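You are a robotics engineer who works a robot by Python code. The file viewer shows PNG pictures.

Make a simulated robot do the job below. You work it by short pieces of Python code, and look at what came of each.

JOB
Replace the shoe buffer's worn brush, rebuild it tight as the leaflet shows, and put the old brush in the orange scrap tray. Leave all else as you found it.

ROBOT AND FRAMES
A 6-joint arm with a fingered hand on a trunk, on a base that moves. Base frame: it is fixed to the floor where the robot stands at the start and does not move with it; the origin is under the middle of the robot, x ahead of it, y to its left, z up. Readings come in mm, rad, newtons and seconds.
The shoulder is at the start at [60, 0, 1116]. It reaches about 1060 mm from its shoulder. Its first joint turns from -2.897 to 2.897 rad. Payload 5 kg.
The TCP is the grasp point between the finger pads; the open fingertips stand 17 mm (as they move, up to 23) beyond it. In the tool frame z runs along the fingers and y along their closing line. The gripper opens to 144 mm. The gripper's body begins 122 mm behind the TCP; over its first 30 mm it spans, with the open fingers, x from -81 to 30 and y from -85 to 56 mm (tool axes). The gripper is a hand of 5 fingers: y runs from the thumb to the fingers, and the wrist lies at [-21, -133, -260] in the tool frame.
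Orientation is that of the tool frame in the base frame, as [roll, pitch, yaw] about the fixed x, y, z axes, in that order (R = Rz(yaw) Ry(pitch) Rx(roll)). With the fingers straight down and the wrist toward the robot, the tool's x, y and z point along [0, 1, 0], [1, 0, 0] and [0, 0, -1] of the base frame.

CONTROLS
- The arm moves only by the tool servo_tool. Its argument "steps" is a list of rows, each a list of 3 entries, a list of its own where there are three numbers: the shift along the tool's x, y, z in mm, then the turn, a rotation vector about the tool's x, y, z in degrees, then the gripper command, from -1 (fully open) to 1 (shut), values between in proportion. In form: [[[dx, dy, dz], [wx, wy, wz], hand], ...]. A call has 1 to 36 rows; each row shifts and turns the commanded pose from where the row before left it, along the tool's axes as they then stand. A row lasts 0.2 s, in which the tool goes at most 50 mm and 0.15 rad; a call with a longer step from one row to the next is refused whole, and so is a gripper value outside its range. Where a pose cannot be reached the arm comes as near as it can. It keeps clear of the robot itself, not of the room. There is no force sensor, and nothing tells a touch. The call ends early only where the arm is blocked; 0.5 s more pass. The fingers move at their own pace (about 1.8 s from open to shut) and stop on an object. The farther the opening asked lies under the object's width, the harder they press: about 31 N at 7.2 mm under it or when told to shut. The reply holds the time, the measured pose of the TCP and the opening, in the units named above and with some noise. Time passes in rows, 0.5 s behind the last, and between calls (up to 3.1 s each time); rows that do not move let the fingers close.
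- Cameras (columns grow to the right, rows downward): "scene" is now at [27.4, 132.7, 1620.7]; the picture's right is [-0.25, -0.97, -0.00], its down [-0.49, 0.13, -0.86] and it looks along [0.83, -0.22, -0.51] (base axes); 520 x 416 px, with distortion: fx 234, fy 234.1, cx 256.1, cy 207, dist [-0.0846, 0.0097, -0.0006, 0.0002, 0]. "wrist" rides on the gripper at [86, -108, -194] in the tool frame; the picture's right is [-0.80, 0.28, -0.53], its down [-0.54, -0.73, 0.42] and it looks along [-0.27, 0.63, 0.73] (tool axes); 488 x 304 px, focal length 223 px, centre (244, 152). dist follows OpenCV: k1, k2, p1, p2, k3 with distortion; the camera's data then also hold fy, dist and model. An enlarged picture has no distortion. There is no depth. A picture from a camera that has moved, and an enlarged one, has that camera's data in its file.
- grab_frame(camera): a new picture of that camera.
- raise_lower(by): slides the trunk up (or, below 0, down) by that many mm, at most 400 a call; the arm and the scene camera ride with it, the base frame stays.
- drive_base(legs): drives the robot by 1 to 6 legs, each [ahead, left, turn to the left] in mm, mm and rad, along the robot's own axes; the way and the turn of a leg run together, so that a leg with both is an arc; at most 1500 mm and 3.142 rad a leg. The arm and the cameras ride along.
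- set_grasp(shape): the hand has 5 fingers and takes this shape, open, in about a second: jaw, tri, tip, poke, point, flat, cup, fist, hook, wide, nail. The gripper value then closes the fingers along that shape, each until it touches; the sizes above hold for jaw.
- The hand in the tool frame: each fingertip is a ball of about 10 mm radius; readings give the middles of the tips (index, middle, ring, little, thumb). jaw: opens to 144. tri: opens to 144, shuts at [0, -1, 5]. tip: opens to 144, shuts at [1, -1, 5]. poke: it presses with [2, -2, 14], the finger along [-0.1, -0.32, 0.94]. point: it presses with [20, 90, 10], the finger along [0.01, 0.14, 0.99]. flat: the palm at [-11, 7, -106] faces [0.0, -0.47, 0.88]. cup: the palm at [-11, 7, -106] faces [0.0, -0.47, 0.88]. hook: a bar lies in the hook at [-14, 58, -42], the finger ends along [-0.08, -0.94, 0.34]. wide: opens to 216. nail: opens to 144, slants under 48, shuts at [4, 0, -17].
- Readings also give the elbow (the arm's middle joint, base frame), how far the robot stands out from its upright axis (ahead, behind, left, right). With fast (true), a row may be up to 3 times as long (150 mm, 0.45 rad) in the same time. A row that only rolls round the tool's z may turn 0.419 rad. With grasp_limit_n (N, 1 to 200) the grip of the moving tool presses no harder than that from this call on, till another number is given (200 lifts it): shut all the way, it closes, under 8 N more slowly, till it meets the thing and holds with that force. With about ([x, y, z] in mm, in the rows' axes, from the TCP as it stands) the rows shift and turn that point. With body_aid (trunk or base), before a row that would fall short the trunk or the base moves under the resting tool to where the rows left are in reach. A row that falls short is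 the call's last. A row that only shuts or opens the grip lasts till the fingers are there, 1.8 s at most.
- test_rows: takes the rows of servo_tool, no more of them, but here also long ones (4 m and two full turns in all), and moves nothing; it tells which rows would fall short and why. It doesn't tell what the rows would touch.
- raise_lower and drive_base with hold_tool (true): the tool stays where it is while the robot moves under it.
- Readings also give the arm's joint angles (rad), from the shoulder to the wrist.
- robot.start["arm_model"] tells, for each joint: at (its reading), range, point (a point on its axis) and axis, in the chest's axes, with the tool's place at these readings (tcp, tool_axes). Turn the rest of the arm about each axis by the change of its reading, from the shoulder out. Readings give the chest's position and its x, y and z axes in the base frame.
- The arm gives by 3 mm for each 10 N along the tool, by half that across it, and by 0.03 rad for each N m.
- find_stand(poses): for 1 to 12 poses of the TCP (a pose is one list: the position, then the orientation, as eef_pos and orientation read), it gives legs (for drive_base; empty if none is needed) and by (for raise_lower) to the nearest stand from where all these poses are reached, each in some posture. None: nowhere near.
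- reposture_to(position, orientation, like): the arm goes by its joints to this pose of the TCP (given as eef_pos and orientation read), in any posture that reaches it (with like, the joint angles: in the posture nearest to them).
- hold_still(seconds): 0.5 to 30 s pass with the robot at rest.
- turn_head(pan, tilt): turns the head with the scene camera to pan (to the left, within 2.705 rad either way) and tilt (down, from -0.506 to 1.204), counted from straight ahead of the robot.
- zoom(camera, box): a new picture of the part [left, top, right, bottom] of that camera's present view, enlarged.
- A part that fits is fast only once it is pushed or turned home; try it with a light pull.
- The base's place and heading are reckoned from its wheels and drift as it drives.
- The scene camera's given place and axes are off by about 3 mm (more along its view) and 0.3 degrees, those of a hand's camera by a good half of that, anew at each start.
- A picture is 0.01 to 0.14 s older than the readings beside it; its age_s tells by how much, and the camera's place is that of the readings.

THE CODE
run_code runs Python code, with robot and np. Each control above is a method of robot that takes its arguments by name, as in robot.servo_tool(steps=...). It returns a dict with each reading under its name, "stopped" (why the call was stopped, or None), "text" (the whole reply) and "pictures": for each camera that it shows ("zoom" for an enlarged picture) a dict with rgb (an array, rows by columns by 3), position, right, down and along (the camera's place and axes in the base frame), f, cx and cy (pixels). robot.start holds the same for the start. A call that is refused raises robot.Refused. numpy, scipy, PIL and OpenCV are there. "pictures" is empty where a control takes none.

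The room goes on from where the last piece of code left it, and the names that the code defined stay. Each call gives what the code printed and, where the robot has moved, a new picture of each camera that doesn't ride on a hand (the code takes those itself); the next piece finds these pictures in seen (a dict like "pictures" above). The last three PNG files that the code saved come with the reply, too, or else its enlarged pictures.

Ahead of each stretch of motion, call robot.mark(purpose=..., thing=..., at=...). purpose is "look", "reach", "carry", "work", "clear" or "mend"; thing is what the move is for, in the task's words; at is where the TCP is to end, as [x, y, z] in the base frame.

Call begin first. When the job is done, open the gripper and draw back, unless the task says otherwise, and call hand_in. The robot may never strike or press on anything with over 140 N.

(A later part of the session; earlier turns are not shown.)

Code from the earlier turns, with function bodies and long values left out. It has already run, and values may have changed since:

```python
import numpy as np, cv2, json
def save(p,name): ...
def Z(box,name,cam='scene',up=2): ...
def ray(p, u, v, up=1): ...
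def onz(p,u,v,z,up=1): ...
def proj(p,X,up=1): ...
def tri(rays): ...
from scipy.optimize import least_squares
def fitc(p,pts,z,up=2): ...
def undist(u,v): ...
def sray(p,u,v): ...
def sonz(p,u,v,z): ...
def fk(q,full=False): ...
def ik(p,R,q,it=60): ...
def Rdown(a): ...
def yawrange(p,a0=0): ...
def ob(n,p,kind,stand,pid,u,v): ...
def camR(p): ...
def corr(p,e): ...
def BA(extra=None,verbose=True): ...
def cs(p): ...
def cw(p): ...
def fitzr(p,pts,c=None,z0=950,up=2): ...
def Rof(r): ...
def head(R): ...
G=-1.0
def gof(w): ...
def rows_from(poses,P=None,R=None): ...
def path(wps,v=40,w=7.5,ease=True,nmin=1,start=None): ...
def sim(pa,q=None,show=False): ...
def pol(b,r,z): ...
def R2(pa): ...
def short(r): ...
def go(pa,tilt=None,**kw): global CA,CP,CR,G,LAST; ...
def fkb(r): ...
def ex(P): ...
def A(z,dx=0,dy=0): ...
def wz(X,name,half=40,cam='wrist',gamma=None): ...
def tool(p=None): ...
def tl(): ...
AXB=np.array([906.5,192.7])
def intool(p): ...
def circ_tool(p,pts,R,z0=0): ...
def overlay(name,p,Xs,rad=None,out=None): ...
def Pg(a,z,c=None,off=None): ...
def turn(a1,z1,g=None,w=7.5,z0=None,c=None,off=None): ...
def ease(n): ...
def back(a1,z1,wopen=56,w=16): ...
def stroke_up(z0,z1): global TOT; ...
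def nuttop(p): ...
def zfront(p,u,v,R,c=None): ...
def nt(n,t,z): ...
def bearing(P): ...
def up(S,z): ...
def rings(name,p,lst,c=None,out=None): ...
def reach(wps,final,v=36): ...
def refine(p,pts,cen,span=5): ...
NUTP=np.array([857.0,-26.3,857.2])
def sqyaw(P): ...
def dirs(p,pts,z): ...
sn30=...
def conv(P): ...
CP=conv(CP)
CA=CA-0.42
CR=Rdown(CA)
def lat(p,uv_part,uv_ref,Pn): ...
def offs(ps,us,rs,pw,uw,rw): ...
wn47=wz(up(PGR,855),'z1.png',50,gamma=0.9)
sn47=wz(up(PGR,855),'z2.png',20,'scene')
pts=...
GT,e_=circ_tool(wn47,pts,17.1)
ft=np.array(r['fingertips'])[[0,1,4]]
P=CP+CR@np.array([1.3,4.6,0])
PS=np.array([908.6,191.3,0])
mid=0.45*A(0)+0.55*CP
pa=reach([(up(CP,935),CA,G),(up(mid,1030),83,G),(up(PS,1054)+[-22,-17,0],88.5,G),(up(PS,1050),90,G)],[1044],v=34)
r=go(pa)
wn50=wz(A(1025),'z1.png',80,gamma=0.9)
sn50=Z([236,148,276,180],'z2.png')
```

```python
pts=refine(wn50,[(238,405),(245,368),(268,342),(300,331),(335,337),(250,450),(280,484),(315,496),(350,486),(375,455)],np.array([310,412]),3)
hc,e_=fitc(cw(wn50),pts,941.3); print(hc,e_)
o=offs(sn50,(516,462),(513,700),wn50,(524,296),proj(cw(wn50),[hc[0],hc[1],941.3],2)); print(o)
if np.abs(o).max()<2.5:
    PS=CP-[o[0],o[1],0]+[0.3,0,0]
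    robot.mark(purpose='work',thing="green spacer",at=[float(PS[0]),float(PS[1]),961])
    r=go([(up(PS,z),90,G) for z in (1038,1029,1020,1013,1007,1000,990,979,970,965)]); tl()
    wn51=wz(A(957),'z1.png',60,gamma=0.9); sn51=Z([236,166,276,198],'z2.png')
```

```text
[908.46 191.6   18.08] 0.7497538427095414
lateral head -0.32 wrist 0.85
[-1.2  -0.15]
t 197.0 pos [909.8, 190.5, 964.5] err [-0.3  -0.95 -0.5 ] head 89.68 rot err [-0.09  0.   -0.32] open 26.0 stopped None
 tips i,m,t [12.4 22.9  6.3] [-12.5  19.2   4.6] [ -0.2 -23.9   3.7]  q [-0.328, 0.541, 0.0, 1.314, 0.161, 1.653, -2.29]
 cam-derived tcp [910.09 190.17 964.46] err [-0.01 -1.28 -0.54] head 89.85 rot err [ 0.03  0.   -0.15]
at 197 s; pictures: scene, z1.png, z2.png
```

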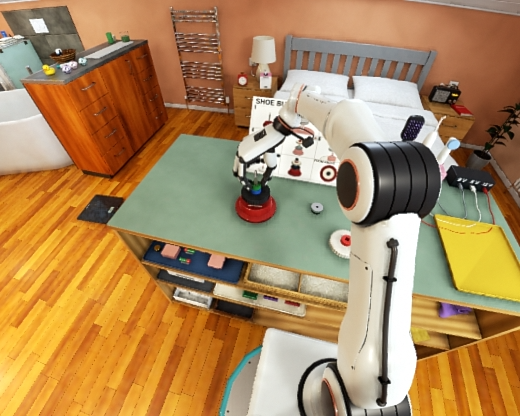

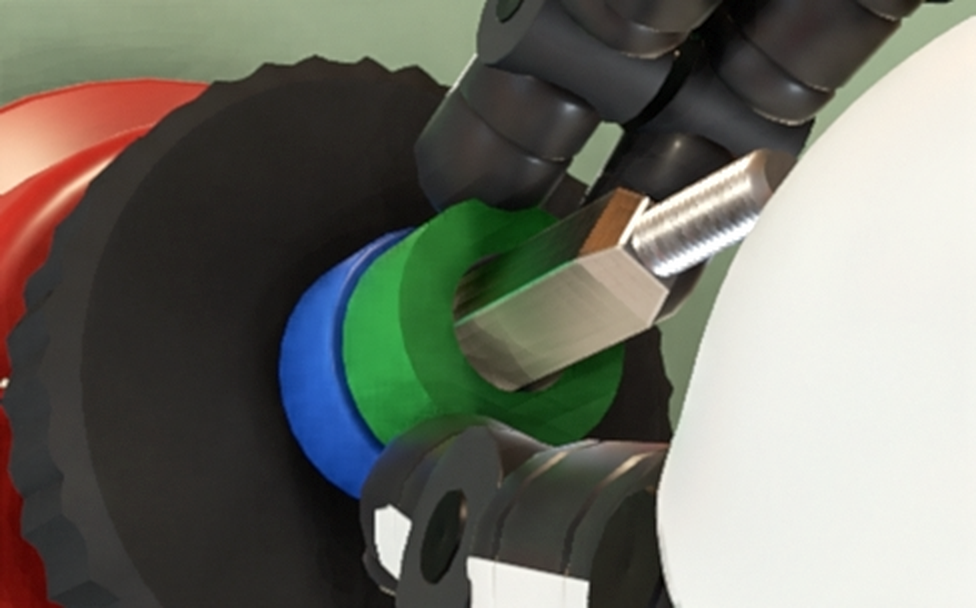

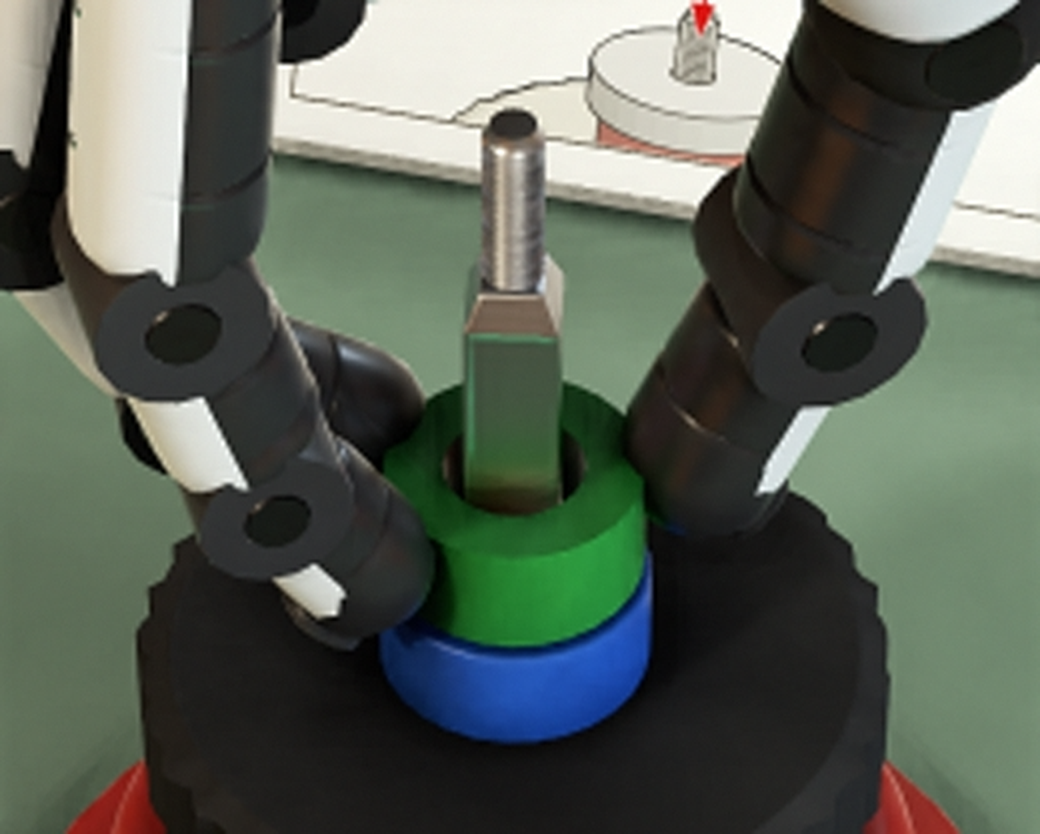

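```python
r=go([(up(PS,962.8),90,G),(up(PS,962.8),90,gof(36)),(up(PS,962.8),90,gof(58))])
sn52=Z([236,166,276,198],'z1.png')
robot.mark(purpose='reach',thing="white wheel",at=[702.5,-74.5,859])
PWH=np.array([702.2,-74.2,0]); a_wh=59.
mid=0.55*A(0)+0.45*PWH
pa=reach([(up(PS,1005),CA,gof(62)),(up(PS,1040)+[-10,-12,0],88,gof(72)),(up(mid,1028),75,gof(100)),(up(PWH,930),a_wh,gof(126)),(up(PWH,898),a_wh,gof(126))],[879,866,860.3])
for p_,a_,g_ in pa: print(p_,round(a_),round(np.linalg.norm(p_[:2]-AXB)),round(72*(1-g_)))
r=go(pa); tl()
wn53=wz(up(PWH,860),'z2.png',110,gamma=0.9); sn53=wz(up(PWH,860),'z3.png',35,'scene')
```

```text
t 199.2 pos [911.4, 191.3, 962.0] err [ 1.3  -0.15 -0.8 ] head 89.68 rot err [ 0.03 -0.   -0.32] open 58.8 stopped None
 tips i,m,t [12.1 38.7  5.1] [-12.3  38.9   5.2] [  0.6 -40.6   3.8]  q [-0.328, 0.543, 0.0, 1.314, 0.162, 1.649, -2.29]
[910.1  191.45 976.93] 90 4 59
[ 910.1   191.45 1003.97] 90 4 62
[ 901.91  181.63 1038.85] 88 12 71
[ 886.84  163.21 1039.29] 86 35 79
[ 865.13  136.27 1036.91] 82 70 86
[ 840.74  105.73 1033.25] 79 109 93
[ 817.82   76.74 1028.77] 75 146 99
[ 796.36   49.17 1022.33] 72 181 105
[ 772.27   17.85 1011.63] 69 220 110
[748.12 -13.75 997.15] 65 260 116
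[726.64 -41.97 979.42] 62 296 121
[710.56 -63.16 958.97] 60 322 124
[702.6  -73.67 936.33] 59 335 126
[702.2  -74.2  913.03] 59 336 126
[702.2 -74.2 898. ] 59 336 126
[702.2 -74.2 879. ] 59 336 126
[702.2 -74.2 866. ] 59 336 126
[702.2 -74.2 860.3] 59 336 126
t 204.0 pos [702.8, -74.8, 859.5] err [ 0.6 -0.6 -0.8] head 58.91 rot err [-0.19 -0.02 -0.09] open 125.8 stopped None
 tips i,m,t [12.9 72.7  6.4] [-12.7  73.2   4.3] [  0.1 -74.6   3.7]  q [0.319, 0.213, 0.0, 2.058, 0.349, 1.314, -2.519]
 cam-derived tcp [703.15 -74.47 860.29] err [ 0.95 -0.27 -0.01] head 58.98 rot err [-0.2  -0.07 -0.02]
at 204 s; pictures: scene, z1.png, z2.png, z3.png
```

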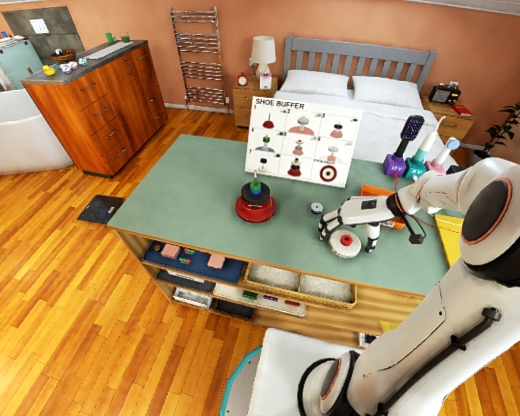

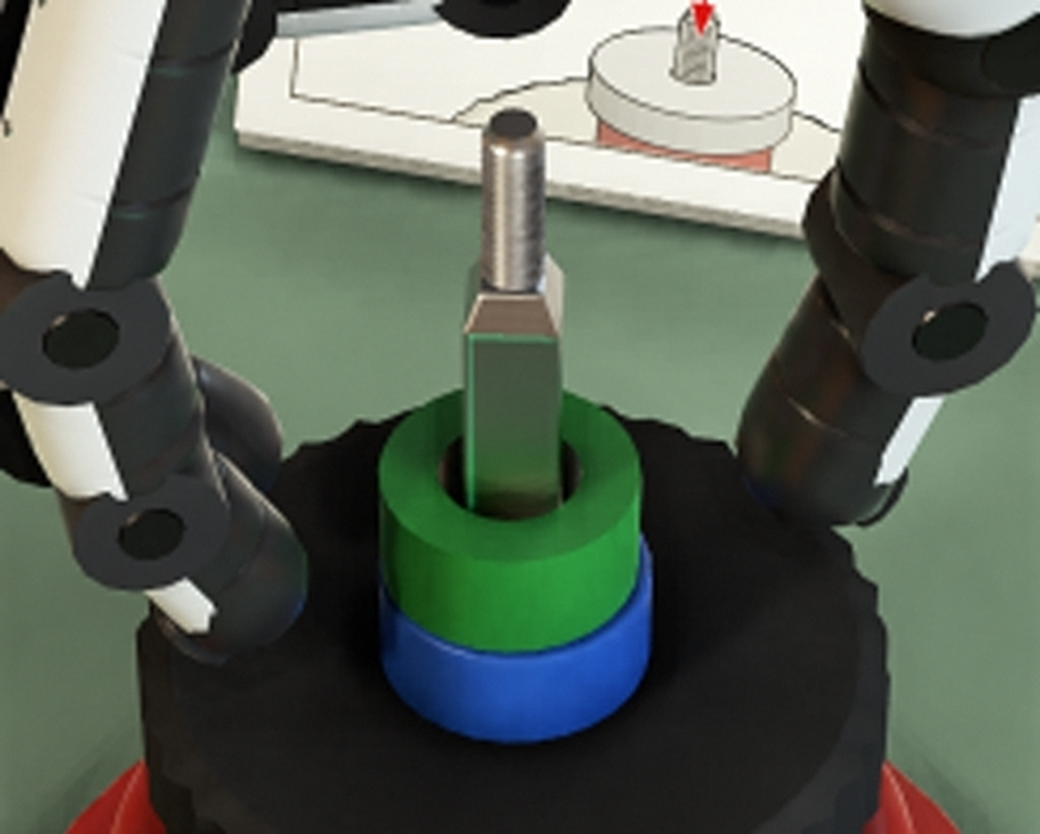

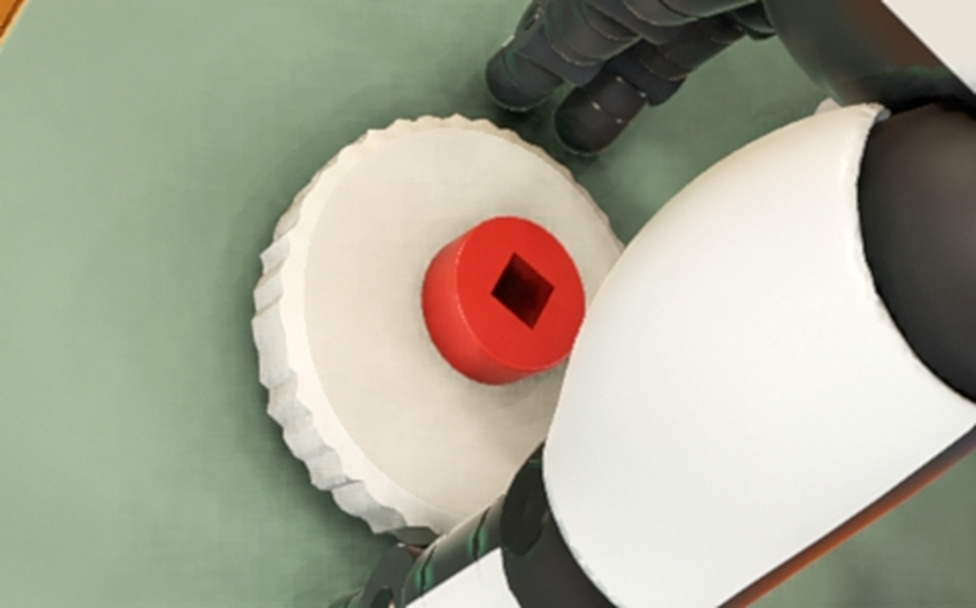

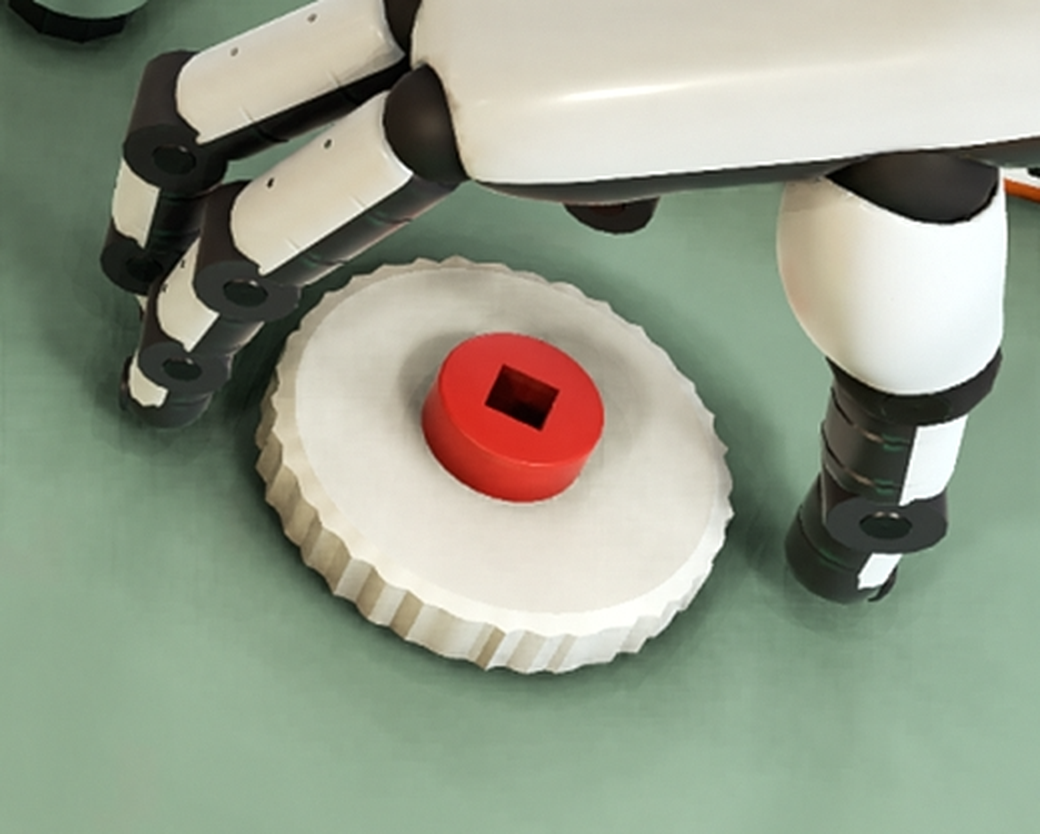

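```python
hs=sqyaw([onz(intool(wn53),u,v,-13.5,2) for u,v in [(514,252),(554,288),(532,329),(490,292)]]); print(hs)
a_b=-12.6+90+hs[0]; print(a_b)
if np.abs(hs[2]-[0,0.5]).max()<2.5:
    r=go([(CP,CA,gof(110)),(CP,CA,gof(85))],grasp_limit_n=22); tl()
    robot.mark(purpose='carry',thing="white wheel",at=[909,192,979])
    PS=np.array([909.0,192.0,0]); mid=0.5*A(0)+0.5*PWH
    pa=[(up(CP,865),CA,G)]
    pa+=path([(up(CP,930),CA+1,G),(up(mid,1035),75,G),(up(PS,1058)+[-22,-28,0],a_b-2,G),(up(PS,1053),a_b,G)],v=36,start=pa[-1])+[(up(PS,1047),a_b,G)]
    for p_,a_,g_ in pa: print(p_,round(a_),round(np.linalg.norm(p_[:2]-AXB)))
    r=go(pa); tl()
    wn54=wz(A(1045),'z1.png',100,gamma=0.9); sn54=Z([230,146,282,188],'z2.png')
```

```text
(np.float64(11.065336492574394), array([12.77, 12.36, 12.83, 12.42]), array([0.18, 0.32]))
88.4653364925744
t 205.7 pos [702.9, -74.8, 859.4] err [ 0.7 -0.6 -0.9] head 58.91 rot err [-0.25 -0.12 -0.09] open 92.1 stopped None
 tips i,m,t [11.4 57.2  6.4] [-12.9  57.1   5.6] [ -0.8 -56.5   5.1]  q [0.319, 0.213, 0.0, 2.058, 0.349, 1.314, -2.52]
 cam-derived tcp [703.21 -74.46 860.14] err [ 1.01 -0.26 -0.16] head 58.98 rot err [-0.2  -0.09 -0.02]
[702.2 -74.2 865. ] 59 336
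[702.2  -74.2  880.66] 59 336
[702.2  -74.2  910.25] 59 336
[702.91 -73.27 938.74] 60 335
[711.99 -61.32 962.87] 62 320
[729.12 -38.81 984.79] 65 292
[ 751.23   -9.84 1003.98] 68 255
[ 775.22   21.49 1019.92] 71 216
[ 798.01   51.07 1032.08] 74 178
[ 818.32   77.12 1041.  ] 77 145
[ 839.58  104.08 1049.02] 80 111
[ 861.45  131.68 1055.09] 83 76
[ 883.26  159.26 1057.93] 86 41
[ 900.42  181.07 1055.75] 88 13
[ 909.  192. 1053.] 88 3
[ 909.  192. 1047.] 88 3
t 209.9 pos [909.6, 190.6, 1046.4] err [ 0.6 -1.4 -0.6] head 88.25 rot err [-0.21 -0.17 -0.22] open 90.6 stopped None
 tips i,m,t [11.4 57.2  6.4] [-13.1  55.7   4.8] [ -0.1 -56.5   4.6]  q [-0.328, 0.499, 0.0, 1.173, 0.07, 1.824, -2.234]
 cam-derived tcp [ 909.01  191.83 1046.47] err [ 0.01 -0.17 -0.53] head 88.20 rot err [-0.24 -0.13 -0.27]
at 210 s; pictures: scene, z1.png, z2.png
```

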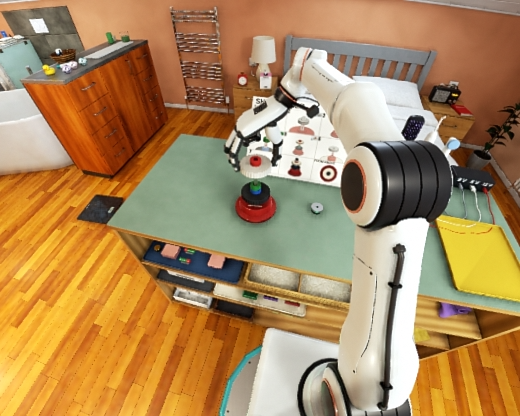

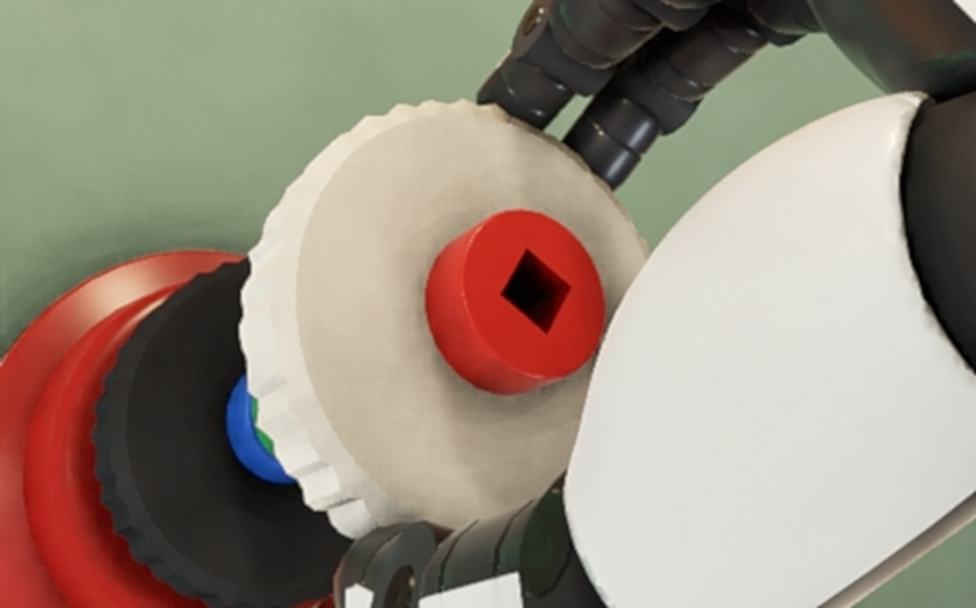

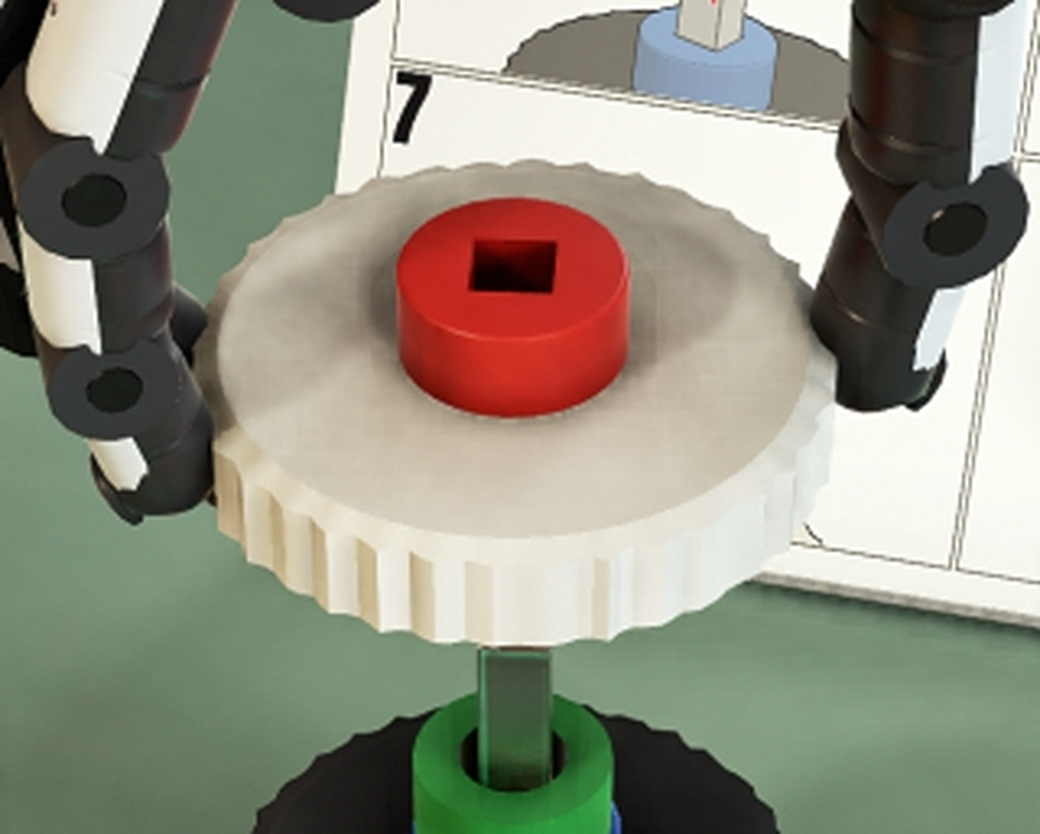

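```python
hs=sqyaw([onz(intool(wn54),u,v,-13.5,2) for u,v in [(527,247),(572,286),(548,333),(501,293)]]); print(hs,'yaw',88.22-90-hs[0])
print(sqyaw([onz(cs(sn54),u,v,1060,2) for u,v in [(473,238),(557,241),(554,294),(469,291)]]))
Ph=np.array([909.3,191.2,1046.4])+Rdown(88.2)@np.array([*hs[2],0]); print('hole',Ph)
pts=refine(wn54,[(127,440),(135,385),(160,335),(200,298),(240,279),(135,500),(165,560),(205,598)],np.array([290,440]),3)
print(fitc(cw(wn54),pts,926.8), onz(cw(wn54),537,290,1060,2))
# the new brush's hole as it ran on: command (909,192.6), hole at tool (0.5,0.3)
PS=np.array([909.0,192.6,0])+Rdown(90)@(np.array([0.5,0.3,0])-np.array([*hs[2],0])); print(PS)
```

```text
(np.float64(9.844000003220291), array([12.99, 12.81, 12.98, 12.83]), array([0.1, 1.3])) yaw -11.624000003220292
(np.float64(-11.037254486617325), array([13.03, 13.25, 13.02, 13.27]), array([907.82, 193.09]))
hole [ 909.24  192.5  1046.4 ]
(array([912.57, 188.64,  49.2 ]), np.float64(1.3515900410746013)) [ 908.86  193.   1060.  ]
[908.6 191.6   0. ]
at 210 s; pictures: none, as the robot has not moved
```

```python
robot.mark(purpose='work',thing="white wheel",at=[909,191.7,979])
PS=np.array([908.9,191.7,0])
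r=go([(up(PS,z),87.6,G) for z in (1042,1034,1025,1017,1011,1006,1001,997)]); tl()
wn55=wz(A(997),'z1.png',100,gamma=0.9); sn55=Z([230,155,282,197],'z2.png')
```

```text
t 211.8 pos [908.1, 190.3, 995.5] err [-0.8 -1.4 -1.5] head 87.62 rot err [-0.27 -0.05  0.02] open 89.9 stopped None
 tips i,m,t [13.7 56.9  6.3] [-12.5  56.3   5.4] [ -1.2 -55.6   3.8]  q [-0.328, 0.506, 0.0, 1.283, 0.138, 1.691, -2.238]
 cam-derived tcp [909.13 191.98 996.01] err [ 0.23  0.28 -0.99] head 87.69 rot err [-0.19  0.02  0.09]
at 212 s; pictures: scene, z1.png, z2.png
```

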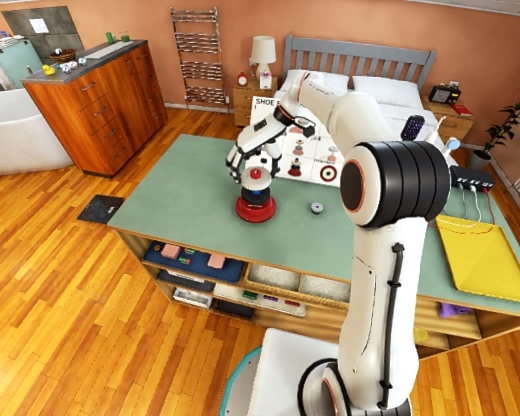

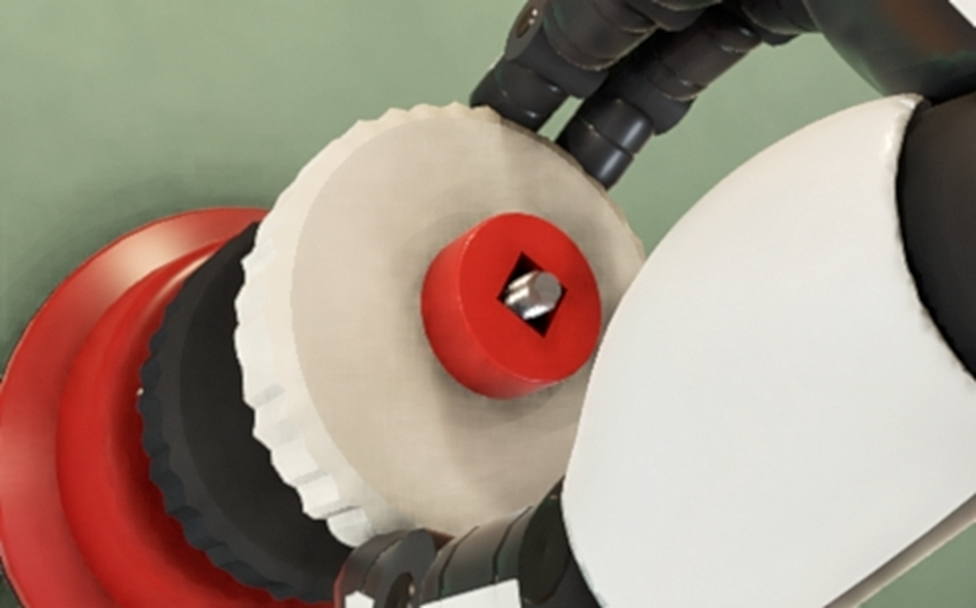

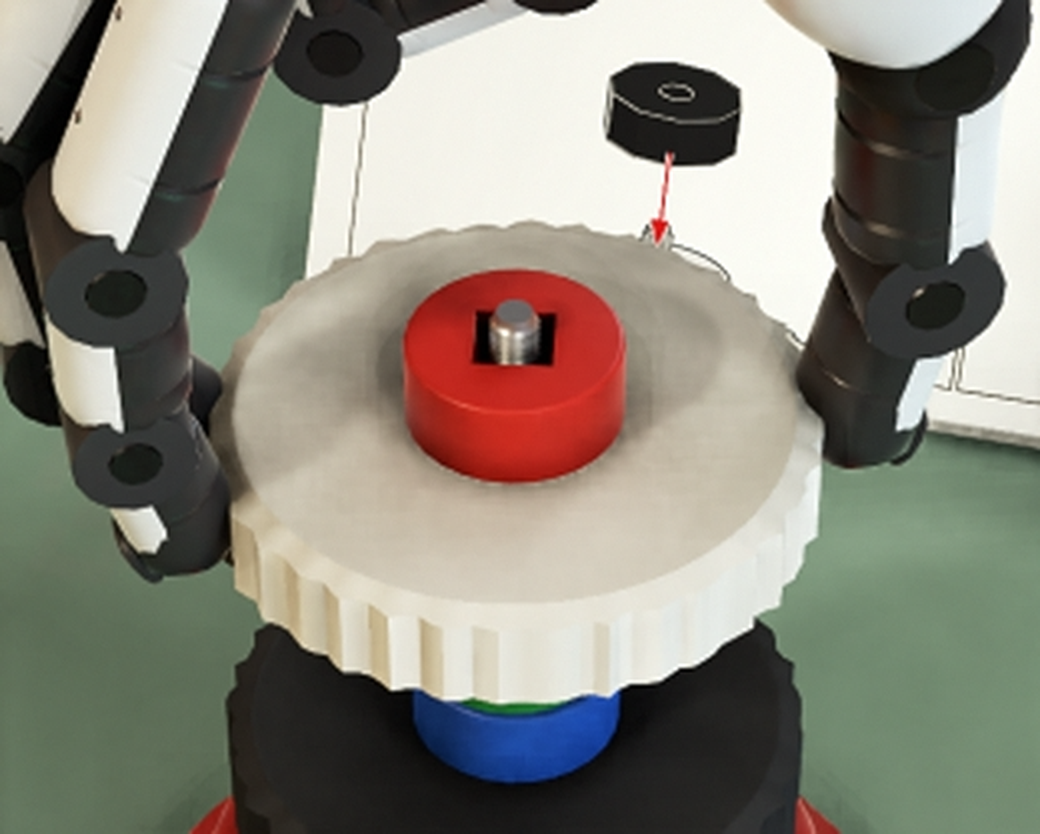

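```python
r=go([(up(PS,z),87.6,G) for z in (992,985,980.5,978.2)]); tl()
robot.mark(purpose='clear',thing="white wheel",at=[909,191.7,1040])
r=go([(up(PS,979.5),CA,gof(100)),(up(PS,979.5),CA,gof(122))])
sn56=Z([236,160,276,192],'z1.png')
robot.mark(purpose='reach',thing="washer",at=[857.5,-25.5,866])
PWA=np.array([857.4,-26.0,0]); a_wa=71.6; mid=0.45*A(0)+0.55*PWA
pa=reach([(up(PS,1012),CA,gof(120)),(up(PS,1040)+[-4,-14,0],86,gof(112)),(up(mid,1035),80,gof(90)),(up(PWA,935),a_wa,gof(64)),(up(PWA,897),a_wa,gof(62))],[881,871,866.2])
for p_,a_,g_ in pa: print(p_,round(a_),round(np.linalg.norm(p_[:2]-AXB)),round(72*(1-g_)))
```

```text
t 212.9 pos [909.6, 190.9, 979.1] err [ 0.7 -0.8  0.9] head 87.62 rot err [-0.27 -0.1   0.02] open 89.8 stopped None
 tips i,m,t [12.7 55.8  5.5] [-12.5  56.3   5.4] [  0.5 -57.6   4. ]  q [-0.328, 0.515, 0.0, 1.314, 0.161, 1.651, -2.244]
 cam-derived tcp [910.57 190.92 980.66] err [ 1.67 -0.78  2.46] head 87.72 rot err [-0.11 -0.03  0.12]
t 214.5 pos [908.5, 190.4, 977.0] err [-0.4 -1.3 -2.5] head 87.62 rot err [-0.38 -0.04  0.02] open 121.2 stopped None
 tips i,m,t [12.5 71.1  6.4] [-11.4  69.8   4.2] [ -0.4 -72.6   3.8]  q [-0.328, 0.513, 0.0, 1.316, 0.161, 1.649, -2.246]
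[908.9  191.7  993.52] 88 3 122
[ 908.48  190.26 1020.88] 87 3 119
[ 903.07  170.79 1039.94] 85 22 110
[ 895.22  139.11 1039.07] 84 55 102
[ 886.31  101.63 1037.25] 82 93 96
[ 878.77   69.29 1034.58] 80 126 89
[ 871.82   38.75 1022.21] 77 158 82
[865.     8.28 998.25] 75 189 75
[859.72 -15.48 968.13] 73 213 68
[857.41 -25.94 937.3 ] 72 224 64
[857.4  -26.   911.36] 72 224 62
[857.4 -26.  897. ] 72 224 62
[857.4 -26.  881. ] 72 224 62
[857.4 -26.  871. ] 72 224 62
[857.4 -26.  866.2] 72 224 62
at 214 s; pictures: scene, z1.png
```

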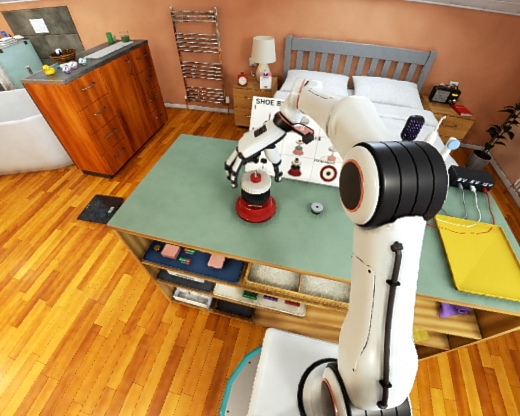

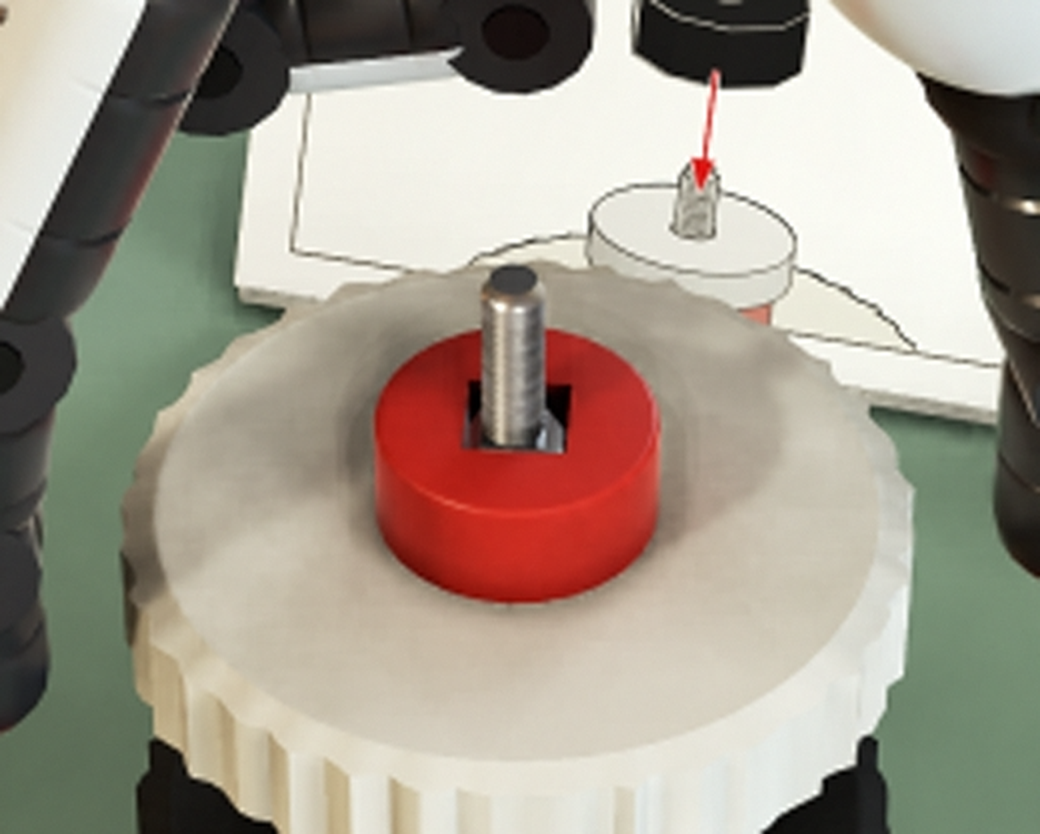

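```python
pa=reach([(up(PS,1020),CA,gof(120)),(up(PS,1052)+[-4,-14,0],86,gof(112)),(up(mid,1045),80,gof(90)),(up(PWA,935),a_wa,gof(64)),(up(PWA,897),a_wa,gof(62))],[881,871,866.2])
r=go(pa); tl()
wn57=wz(NUTP+[0,0,8],'z1.png',50,gamma=0.8); sn57=wz(NUTP,'z2.png',20,'scene',gamma=0.8)
```

```text
t 218.1 pos [857.1, -27.1, 863.4] err [-0.3 -1.1 -2.8] head 71.52 rot err [ 0.04  0.23 -0.08] open 61.5 stopped None
 tips i,m,t [12.2 40.8  4.6] [-12.1  41.    5.8] [ -0.1 -41.7   4.3]  q [0.065, 0.531, 0.0, 1.581, 0.272, 1.447, -2.429]
 cam-derived tcp [857.78 -26.69 864.99] err [ 0.38 -0.69 -1.21] head 71.52 rot err [ 0.12 -0.07 -0.08]
at 218 s; pictures: scene, z1.png, z2.png
```

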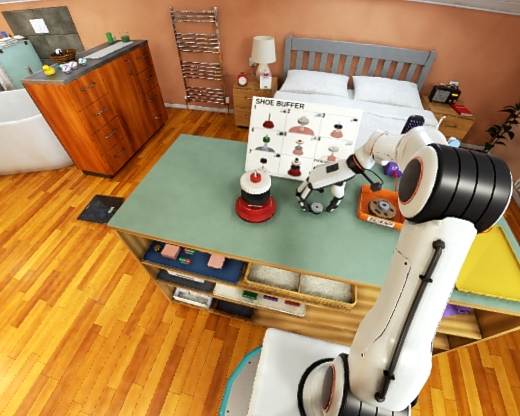

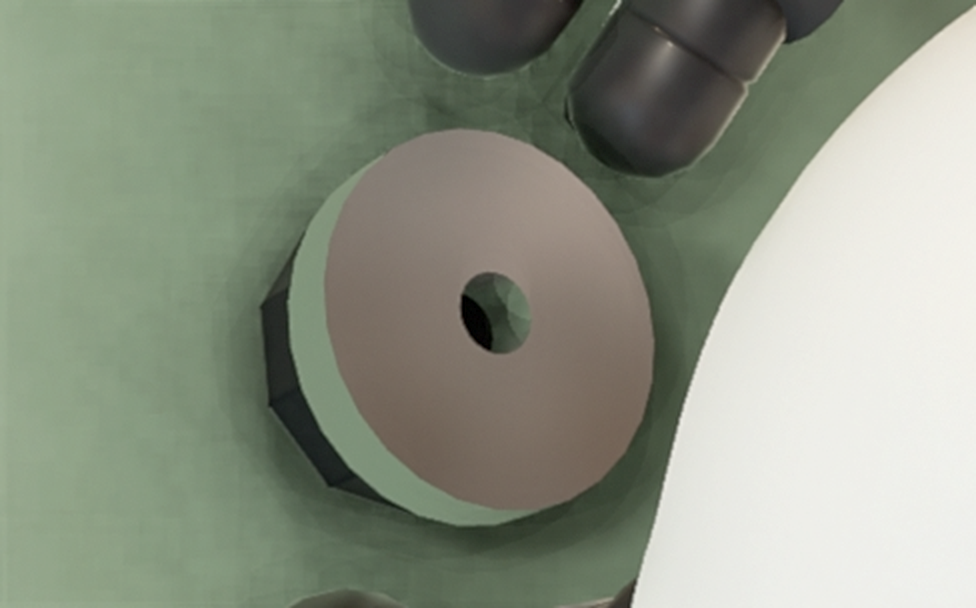

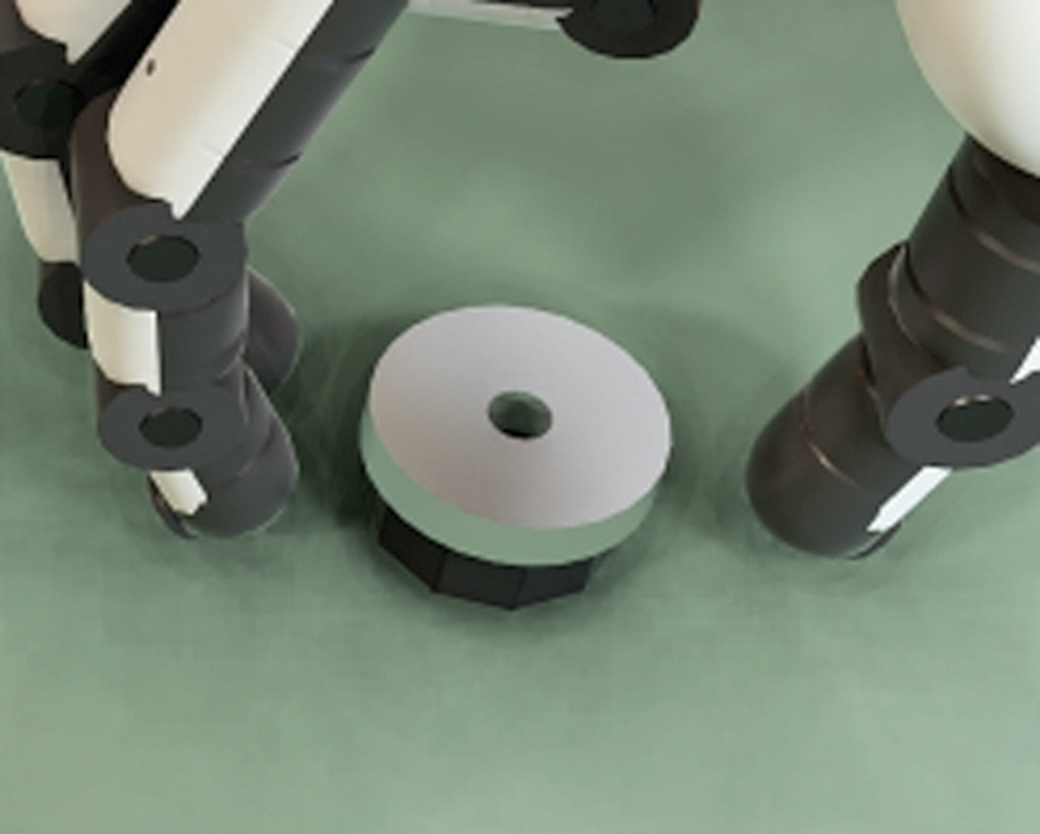

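```python
P=up(CP,868.3)
r=go([(P,CA,gof(52)),(P,CA,gof(26))],grasp_limit_n=12); tl()
robot.mark(purpose='carry',thing="washer",at=[909,191.5,1004])
r=go([(up(P,z),CA,G) for z in (873,884)]); tl()
wn58=wz(NUTP+[0,0,20],'z1.png',50,gamma=0.8); sn58=wz(NUTP,'z2.png',20,'scene',gamma=0.8)
```

```text
t 220.3 pos [857.4, -26.4, 866.6] err [ 0.  -0.4 -1.7] head 71.52 rot err [ 0.    0.12 -0.08] open 32.9 stopped None
 tips i,m,t [12.1 26.9  5.2] [-11.4  25.7   5.9] [  0.7 -27.6   4.2]  q [0.063, 0.527, 0.0, 1.581, 0.271, 1.45, -2.428]
 cam-derived tcp [857.36 -26.08 868.2 ] err [-0.04 -0.08 -0.1 ] head 71.57 rot err [ 0.03 -0.08 -0.03]
t 221.1 pos [856.7, -26.8, 882.5] err [-0.7 -0.8 -1.5] head 71.52 rot err [ 0.    0.12 -0.08] open 32.9 stopped None
 tips i,m,t [12.1 26.9  5.2] [-11.4  25.7   5.9] [  0.7 -27.6   4.2]  q [0.063, 0.506, 0.0, 1.571, 0.253, 1.48, -2.417]
 cam-derived tcp [857.52 -25.63 883.16] err [ 0.12  0.37 -0.84] head 71.51 rot err [-0.01  0.01 -0.09]
at 221 s; pictures: scene, z1.png, z2.png
```

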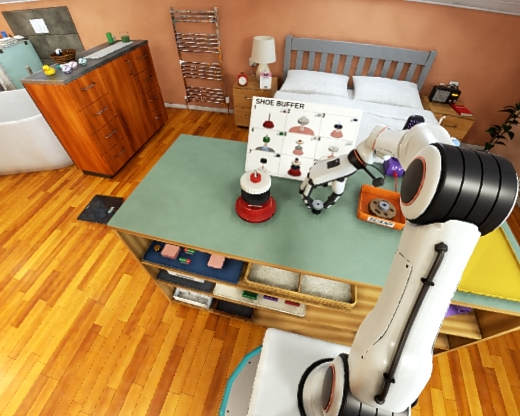

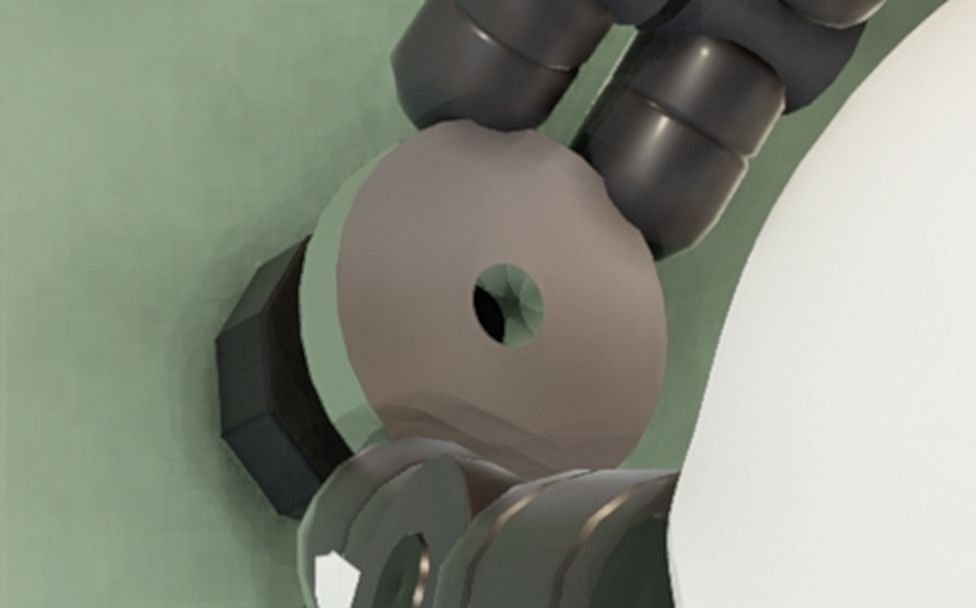

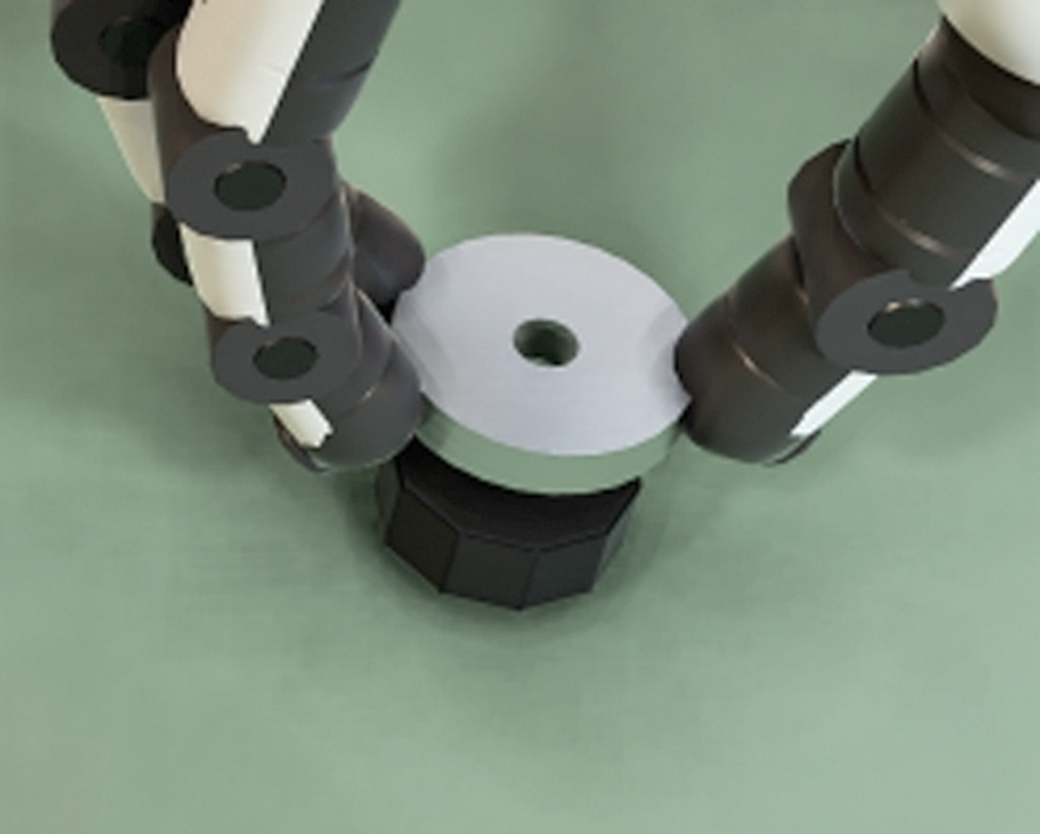

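```python
pts=refine(wn58,[(337,280),(345,215),(378,163),(440,123),(660,295),(665,365),(650,425),(385,435),(350,362),(560,143)],np.array([503,305]),4)
W_T,e_=circ_tool(wn58,pts,21); print(W_T,e_)
PS=np.array([909.0,192.9,0])-Rdown(90)@np.array([W_T[0]-0.0,W_T[1],0])*np.array([1,1,0]); PS[0]+=0.0; print(PS)
mid=0.45*A(0)+0.55*PWA
pa=reach([(up(CP,940),CA+1,G),(up(mid,1042),82,G),(up(PS,1052)+[-7,-28,0],88.5,G),(up(PS,1044),90,G)],[1036,1032],v=34)
for p_,a_,g_ in pa: print(p_,round(a_),round(np.linalg.norm(p_[:2]-AXB)))
r=go(pa); tl()
wn59=wz(A(1018),'z1.png',70,gamma=0.8); sn59=Z([236,152,276,184],'z2.png')
```

```text
[-0.55 -0.56  4.12] 0.15134469463723832
[908.45 193.46   0.  ]
[857.4  -26.   898.87] 72 224
[857.4  -26.   926.96] 72 224
[858.13 -22.68 957.77] 73 221
[862.2   -4.38 988.89] 75 202
[ 868.55   24.02 1016.69] 78 173
[ 875.69   55.74 1036.34] 81 140
[ 882.52   85.54 1044.54] 83 110
[ 890.36  119.15 1049.28] 86 75
[ 898.72  154.21 1051.81] 88 39
[ 905.2   180.59 1048.97] 89 12
[ 908.45  193.46 1044.  ] 90 2
[ 908.45  193.46 1036.  ] 90 2
[ 908.45  193.46 1032.  ] 90 2
t 224.2 pos [909.8, 193.2, 1029.9] err [ 1.35 -0.26 -2.1 ] head 89.97 rot err [ 0.09  0.06 -0.03] open 32.2 stopped None
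 tips i,m,t [11.5 26.3  5.7] [-11.4  25.7   5.9] [  0.7 -27.6   4.2]  q [-0.332, 0.517, 0.0, 1.187, 0.077, 1.817, -2.269]
 cam-derived tcp [ 908.92  194.39 1031.58] err [ 0.48  0.93 -0.42] head 89.98 rot err [ 0.12  0.03 -0.02]
at 224 s; pictures: scene, z1.png, z2.png
```

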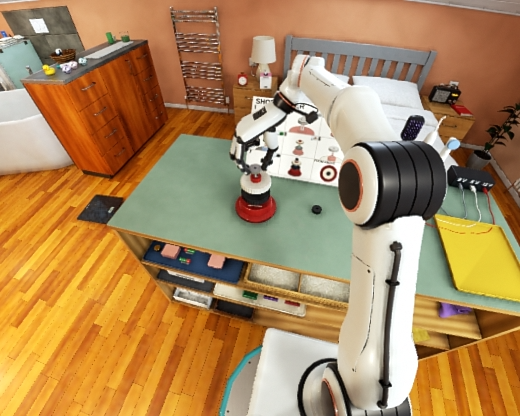

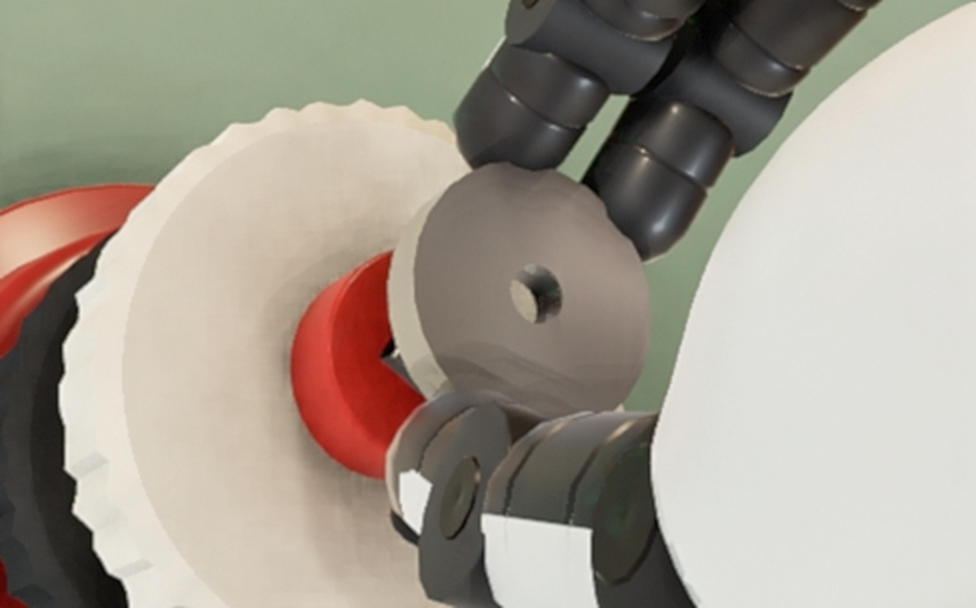

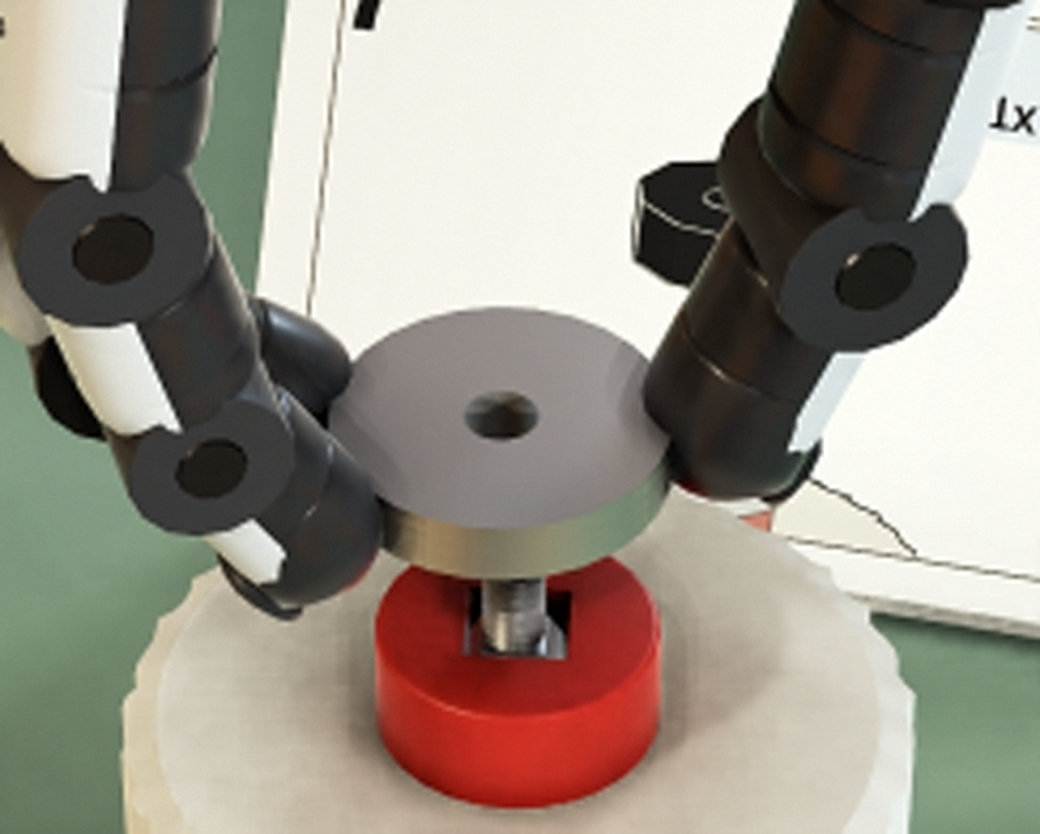

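```python
pts=refine(wn59,[(291,362),(298,325),(318,295),(297,400),(320,440),(350,467),(380,477)],np.array([385,368]),3)
def fitc_r(p,pts,z,R):
    P=np.array([onz(p,u,v,z,2)[:2] for u,v in pts]); s=least_squares(lambda q:np.linalg.norm(P-q,axis=1)-R,AXB); return s.x,np.abs(s.fun).max()
hc,e_=fitc_r(cw(wn59),pts,979.3,18); print(hc,e_)
pts=refine(wn59,[(122,375),(132,290),(165,210),(215,152),(280,122),(340,117),(400,128),(132,460),(165,540),(215,598)],np.array([380,370]),4)
hc2,e_=fitc(cw(wn59),pts,979.3); print(hc2,e_)
o=offs(sn59,(502,415),(513.5,620),wn59,(537,293),proj(cw(wn59),[hc2[0]+0.1,hc2[1]+0.5,979.3],2)); print(o)
print(offs(sn59,(502,415),(513.5,620),wn59,(537,293),proj(cw(wn59),[hc[0]+0.1,hc[1]+0.5,979.3],2)))
print(onz(cs(sn59),502,415,1026.8,2),onz(cs(sn56),513,279,1015.5,2))
```

```text
[908.5  192.31] 0.1682134234442394
[907.31 192.8   46.17] 1.7170669449207026
lateral head 1.43 wrist -1.20
[2.38 1.1 ]
lateral head 1.43 wrist 0.03
[1.  1.3]
[ 907.6   194.34 1026.8 ] [ 907.33  192.98 1015.5 ]
at 224 s; pictures: none, as the robot has not moved
```

```python
robot.mark(purpose='work',thing="washer",at=[908,192,1006])
PS=CP+[-0.5,-1.5,0]
r=go([(up(PS,z),90,G) for z in (1031,1029,1026.5,1024,1021,1017)]); tl()
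wn60=wz(A(1012),'z1.png',70,gamma=0.8); sn60=Z([236,160,276,192],'z2.png')
```

```text
t 225.7 pos [909.1, 191.9, 1014.5] err [ 1.15 -0.06 -2.5 ] head 89.97 rot err [ 0.09  0.17 -0.03] open 32.2 stopped None
 tips i,m,t [11.5 26.3  5.7] [-11.4  25.7   5.9] [  0.7 -27.6   4.2]  q [-0.328, 0.522, 0.0, 1.216, 0.094, 1.782, -2.276]
 cam-derived tcp [ 909.47  191.95 1015.46] err [ 1.52 -0.01 -1.54] head 89.95 rot err [ 0.09  0.21 -0.05]
at 226 s; pictures: scene, z1.png, z2.png
```

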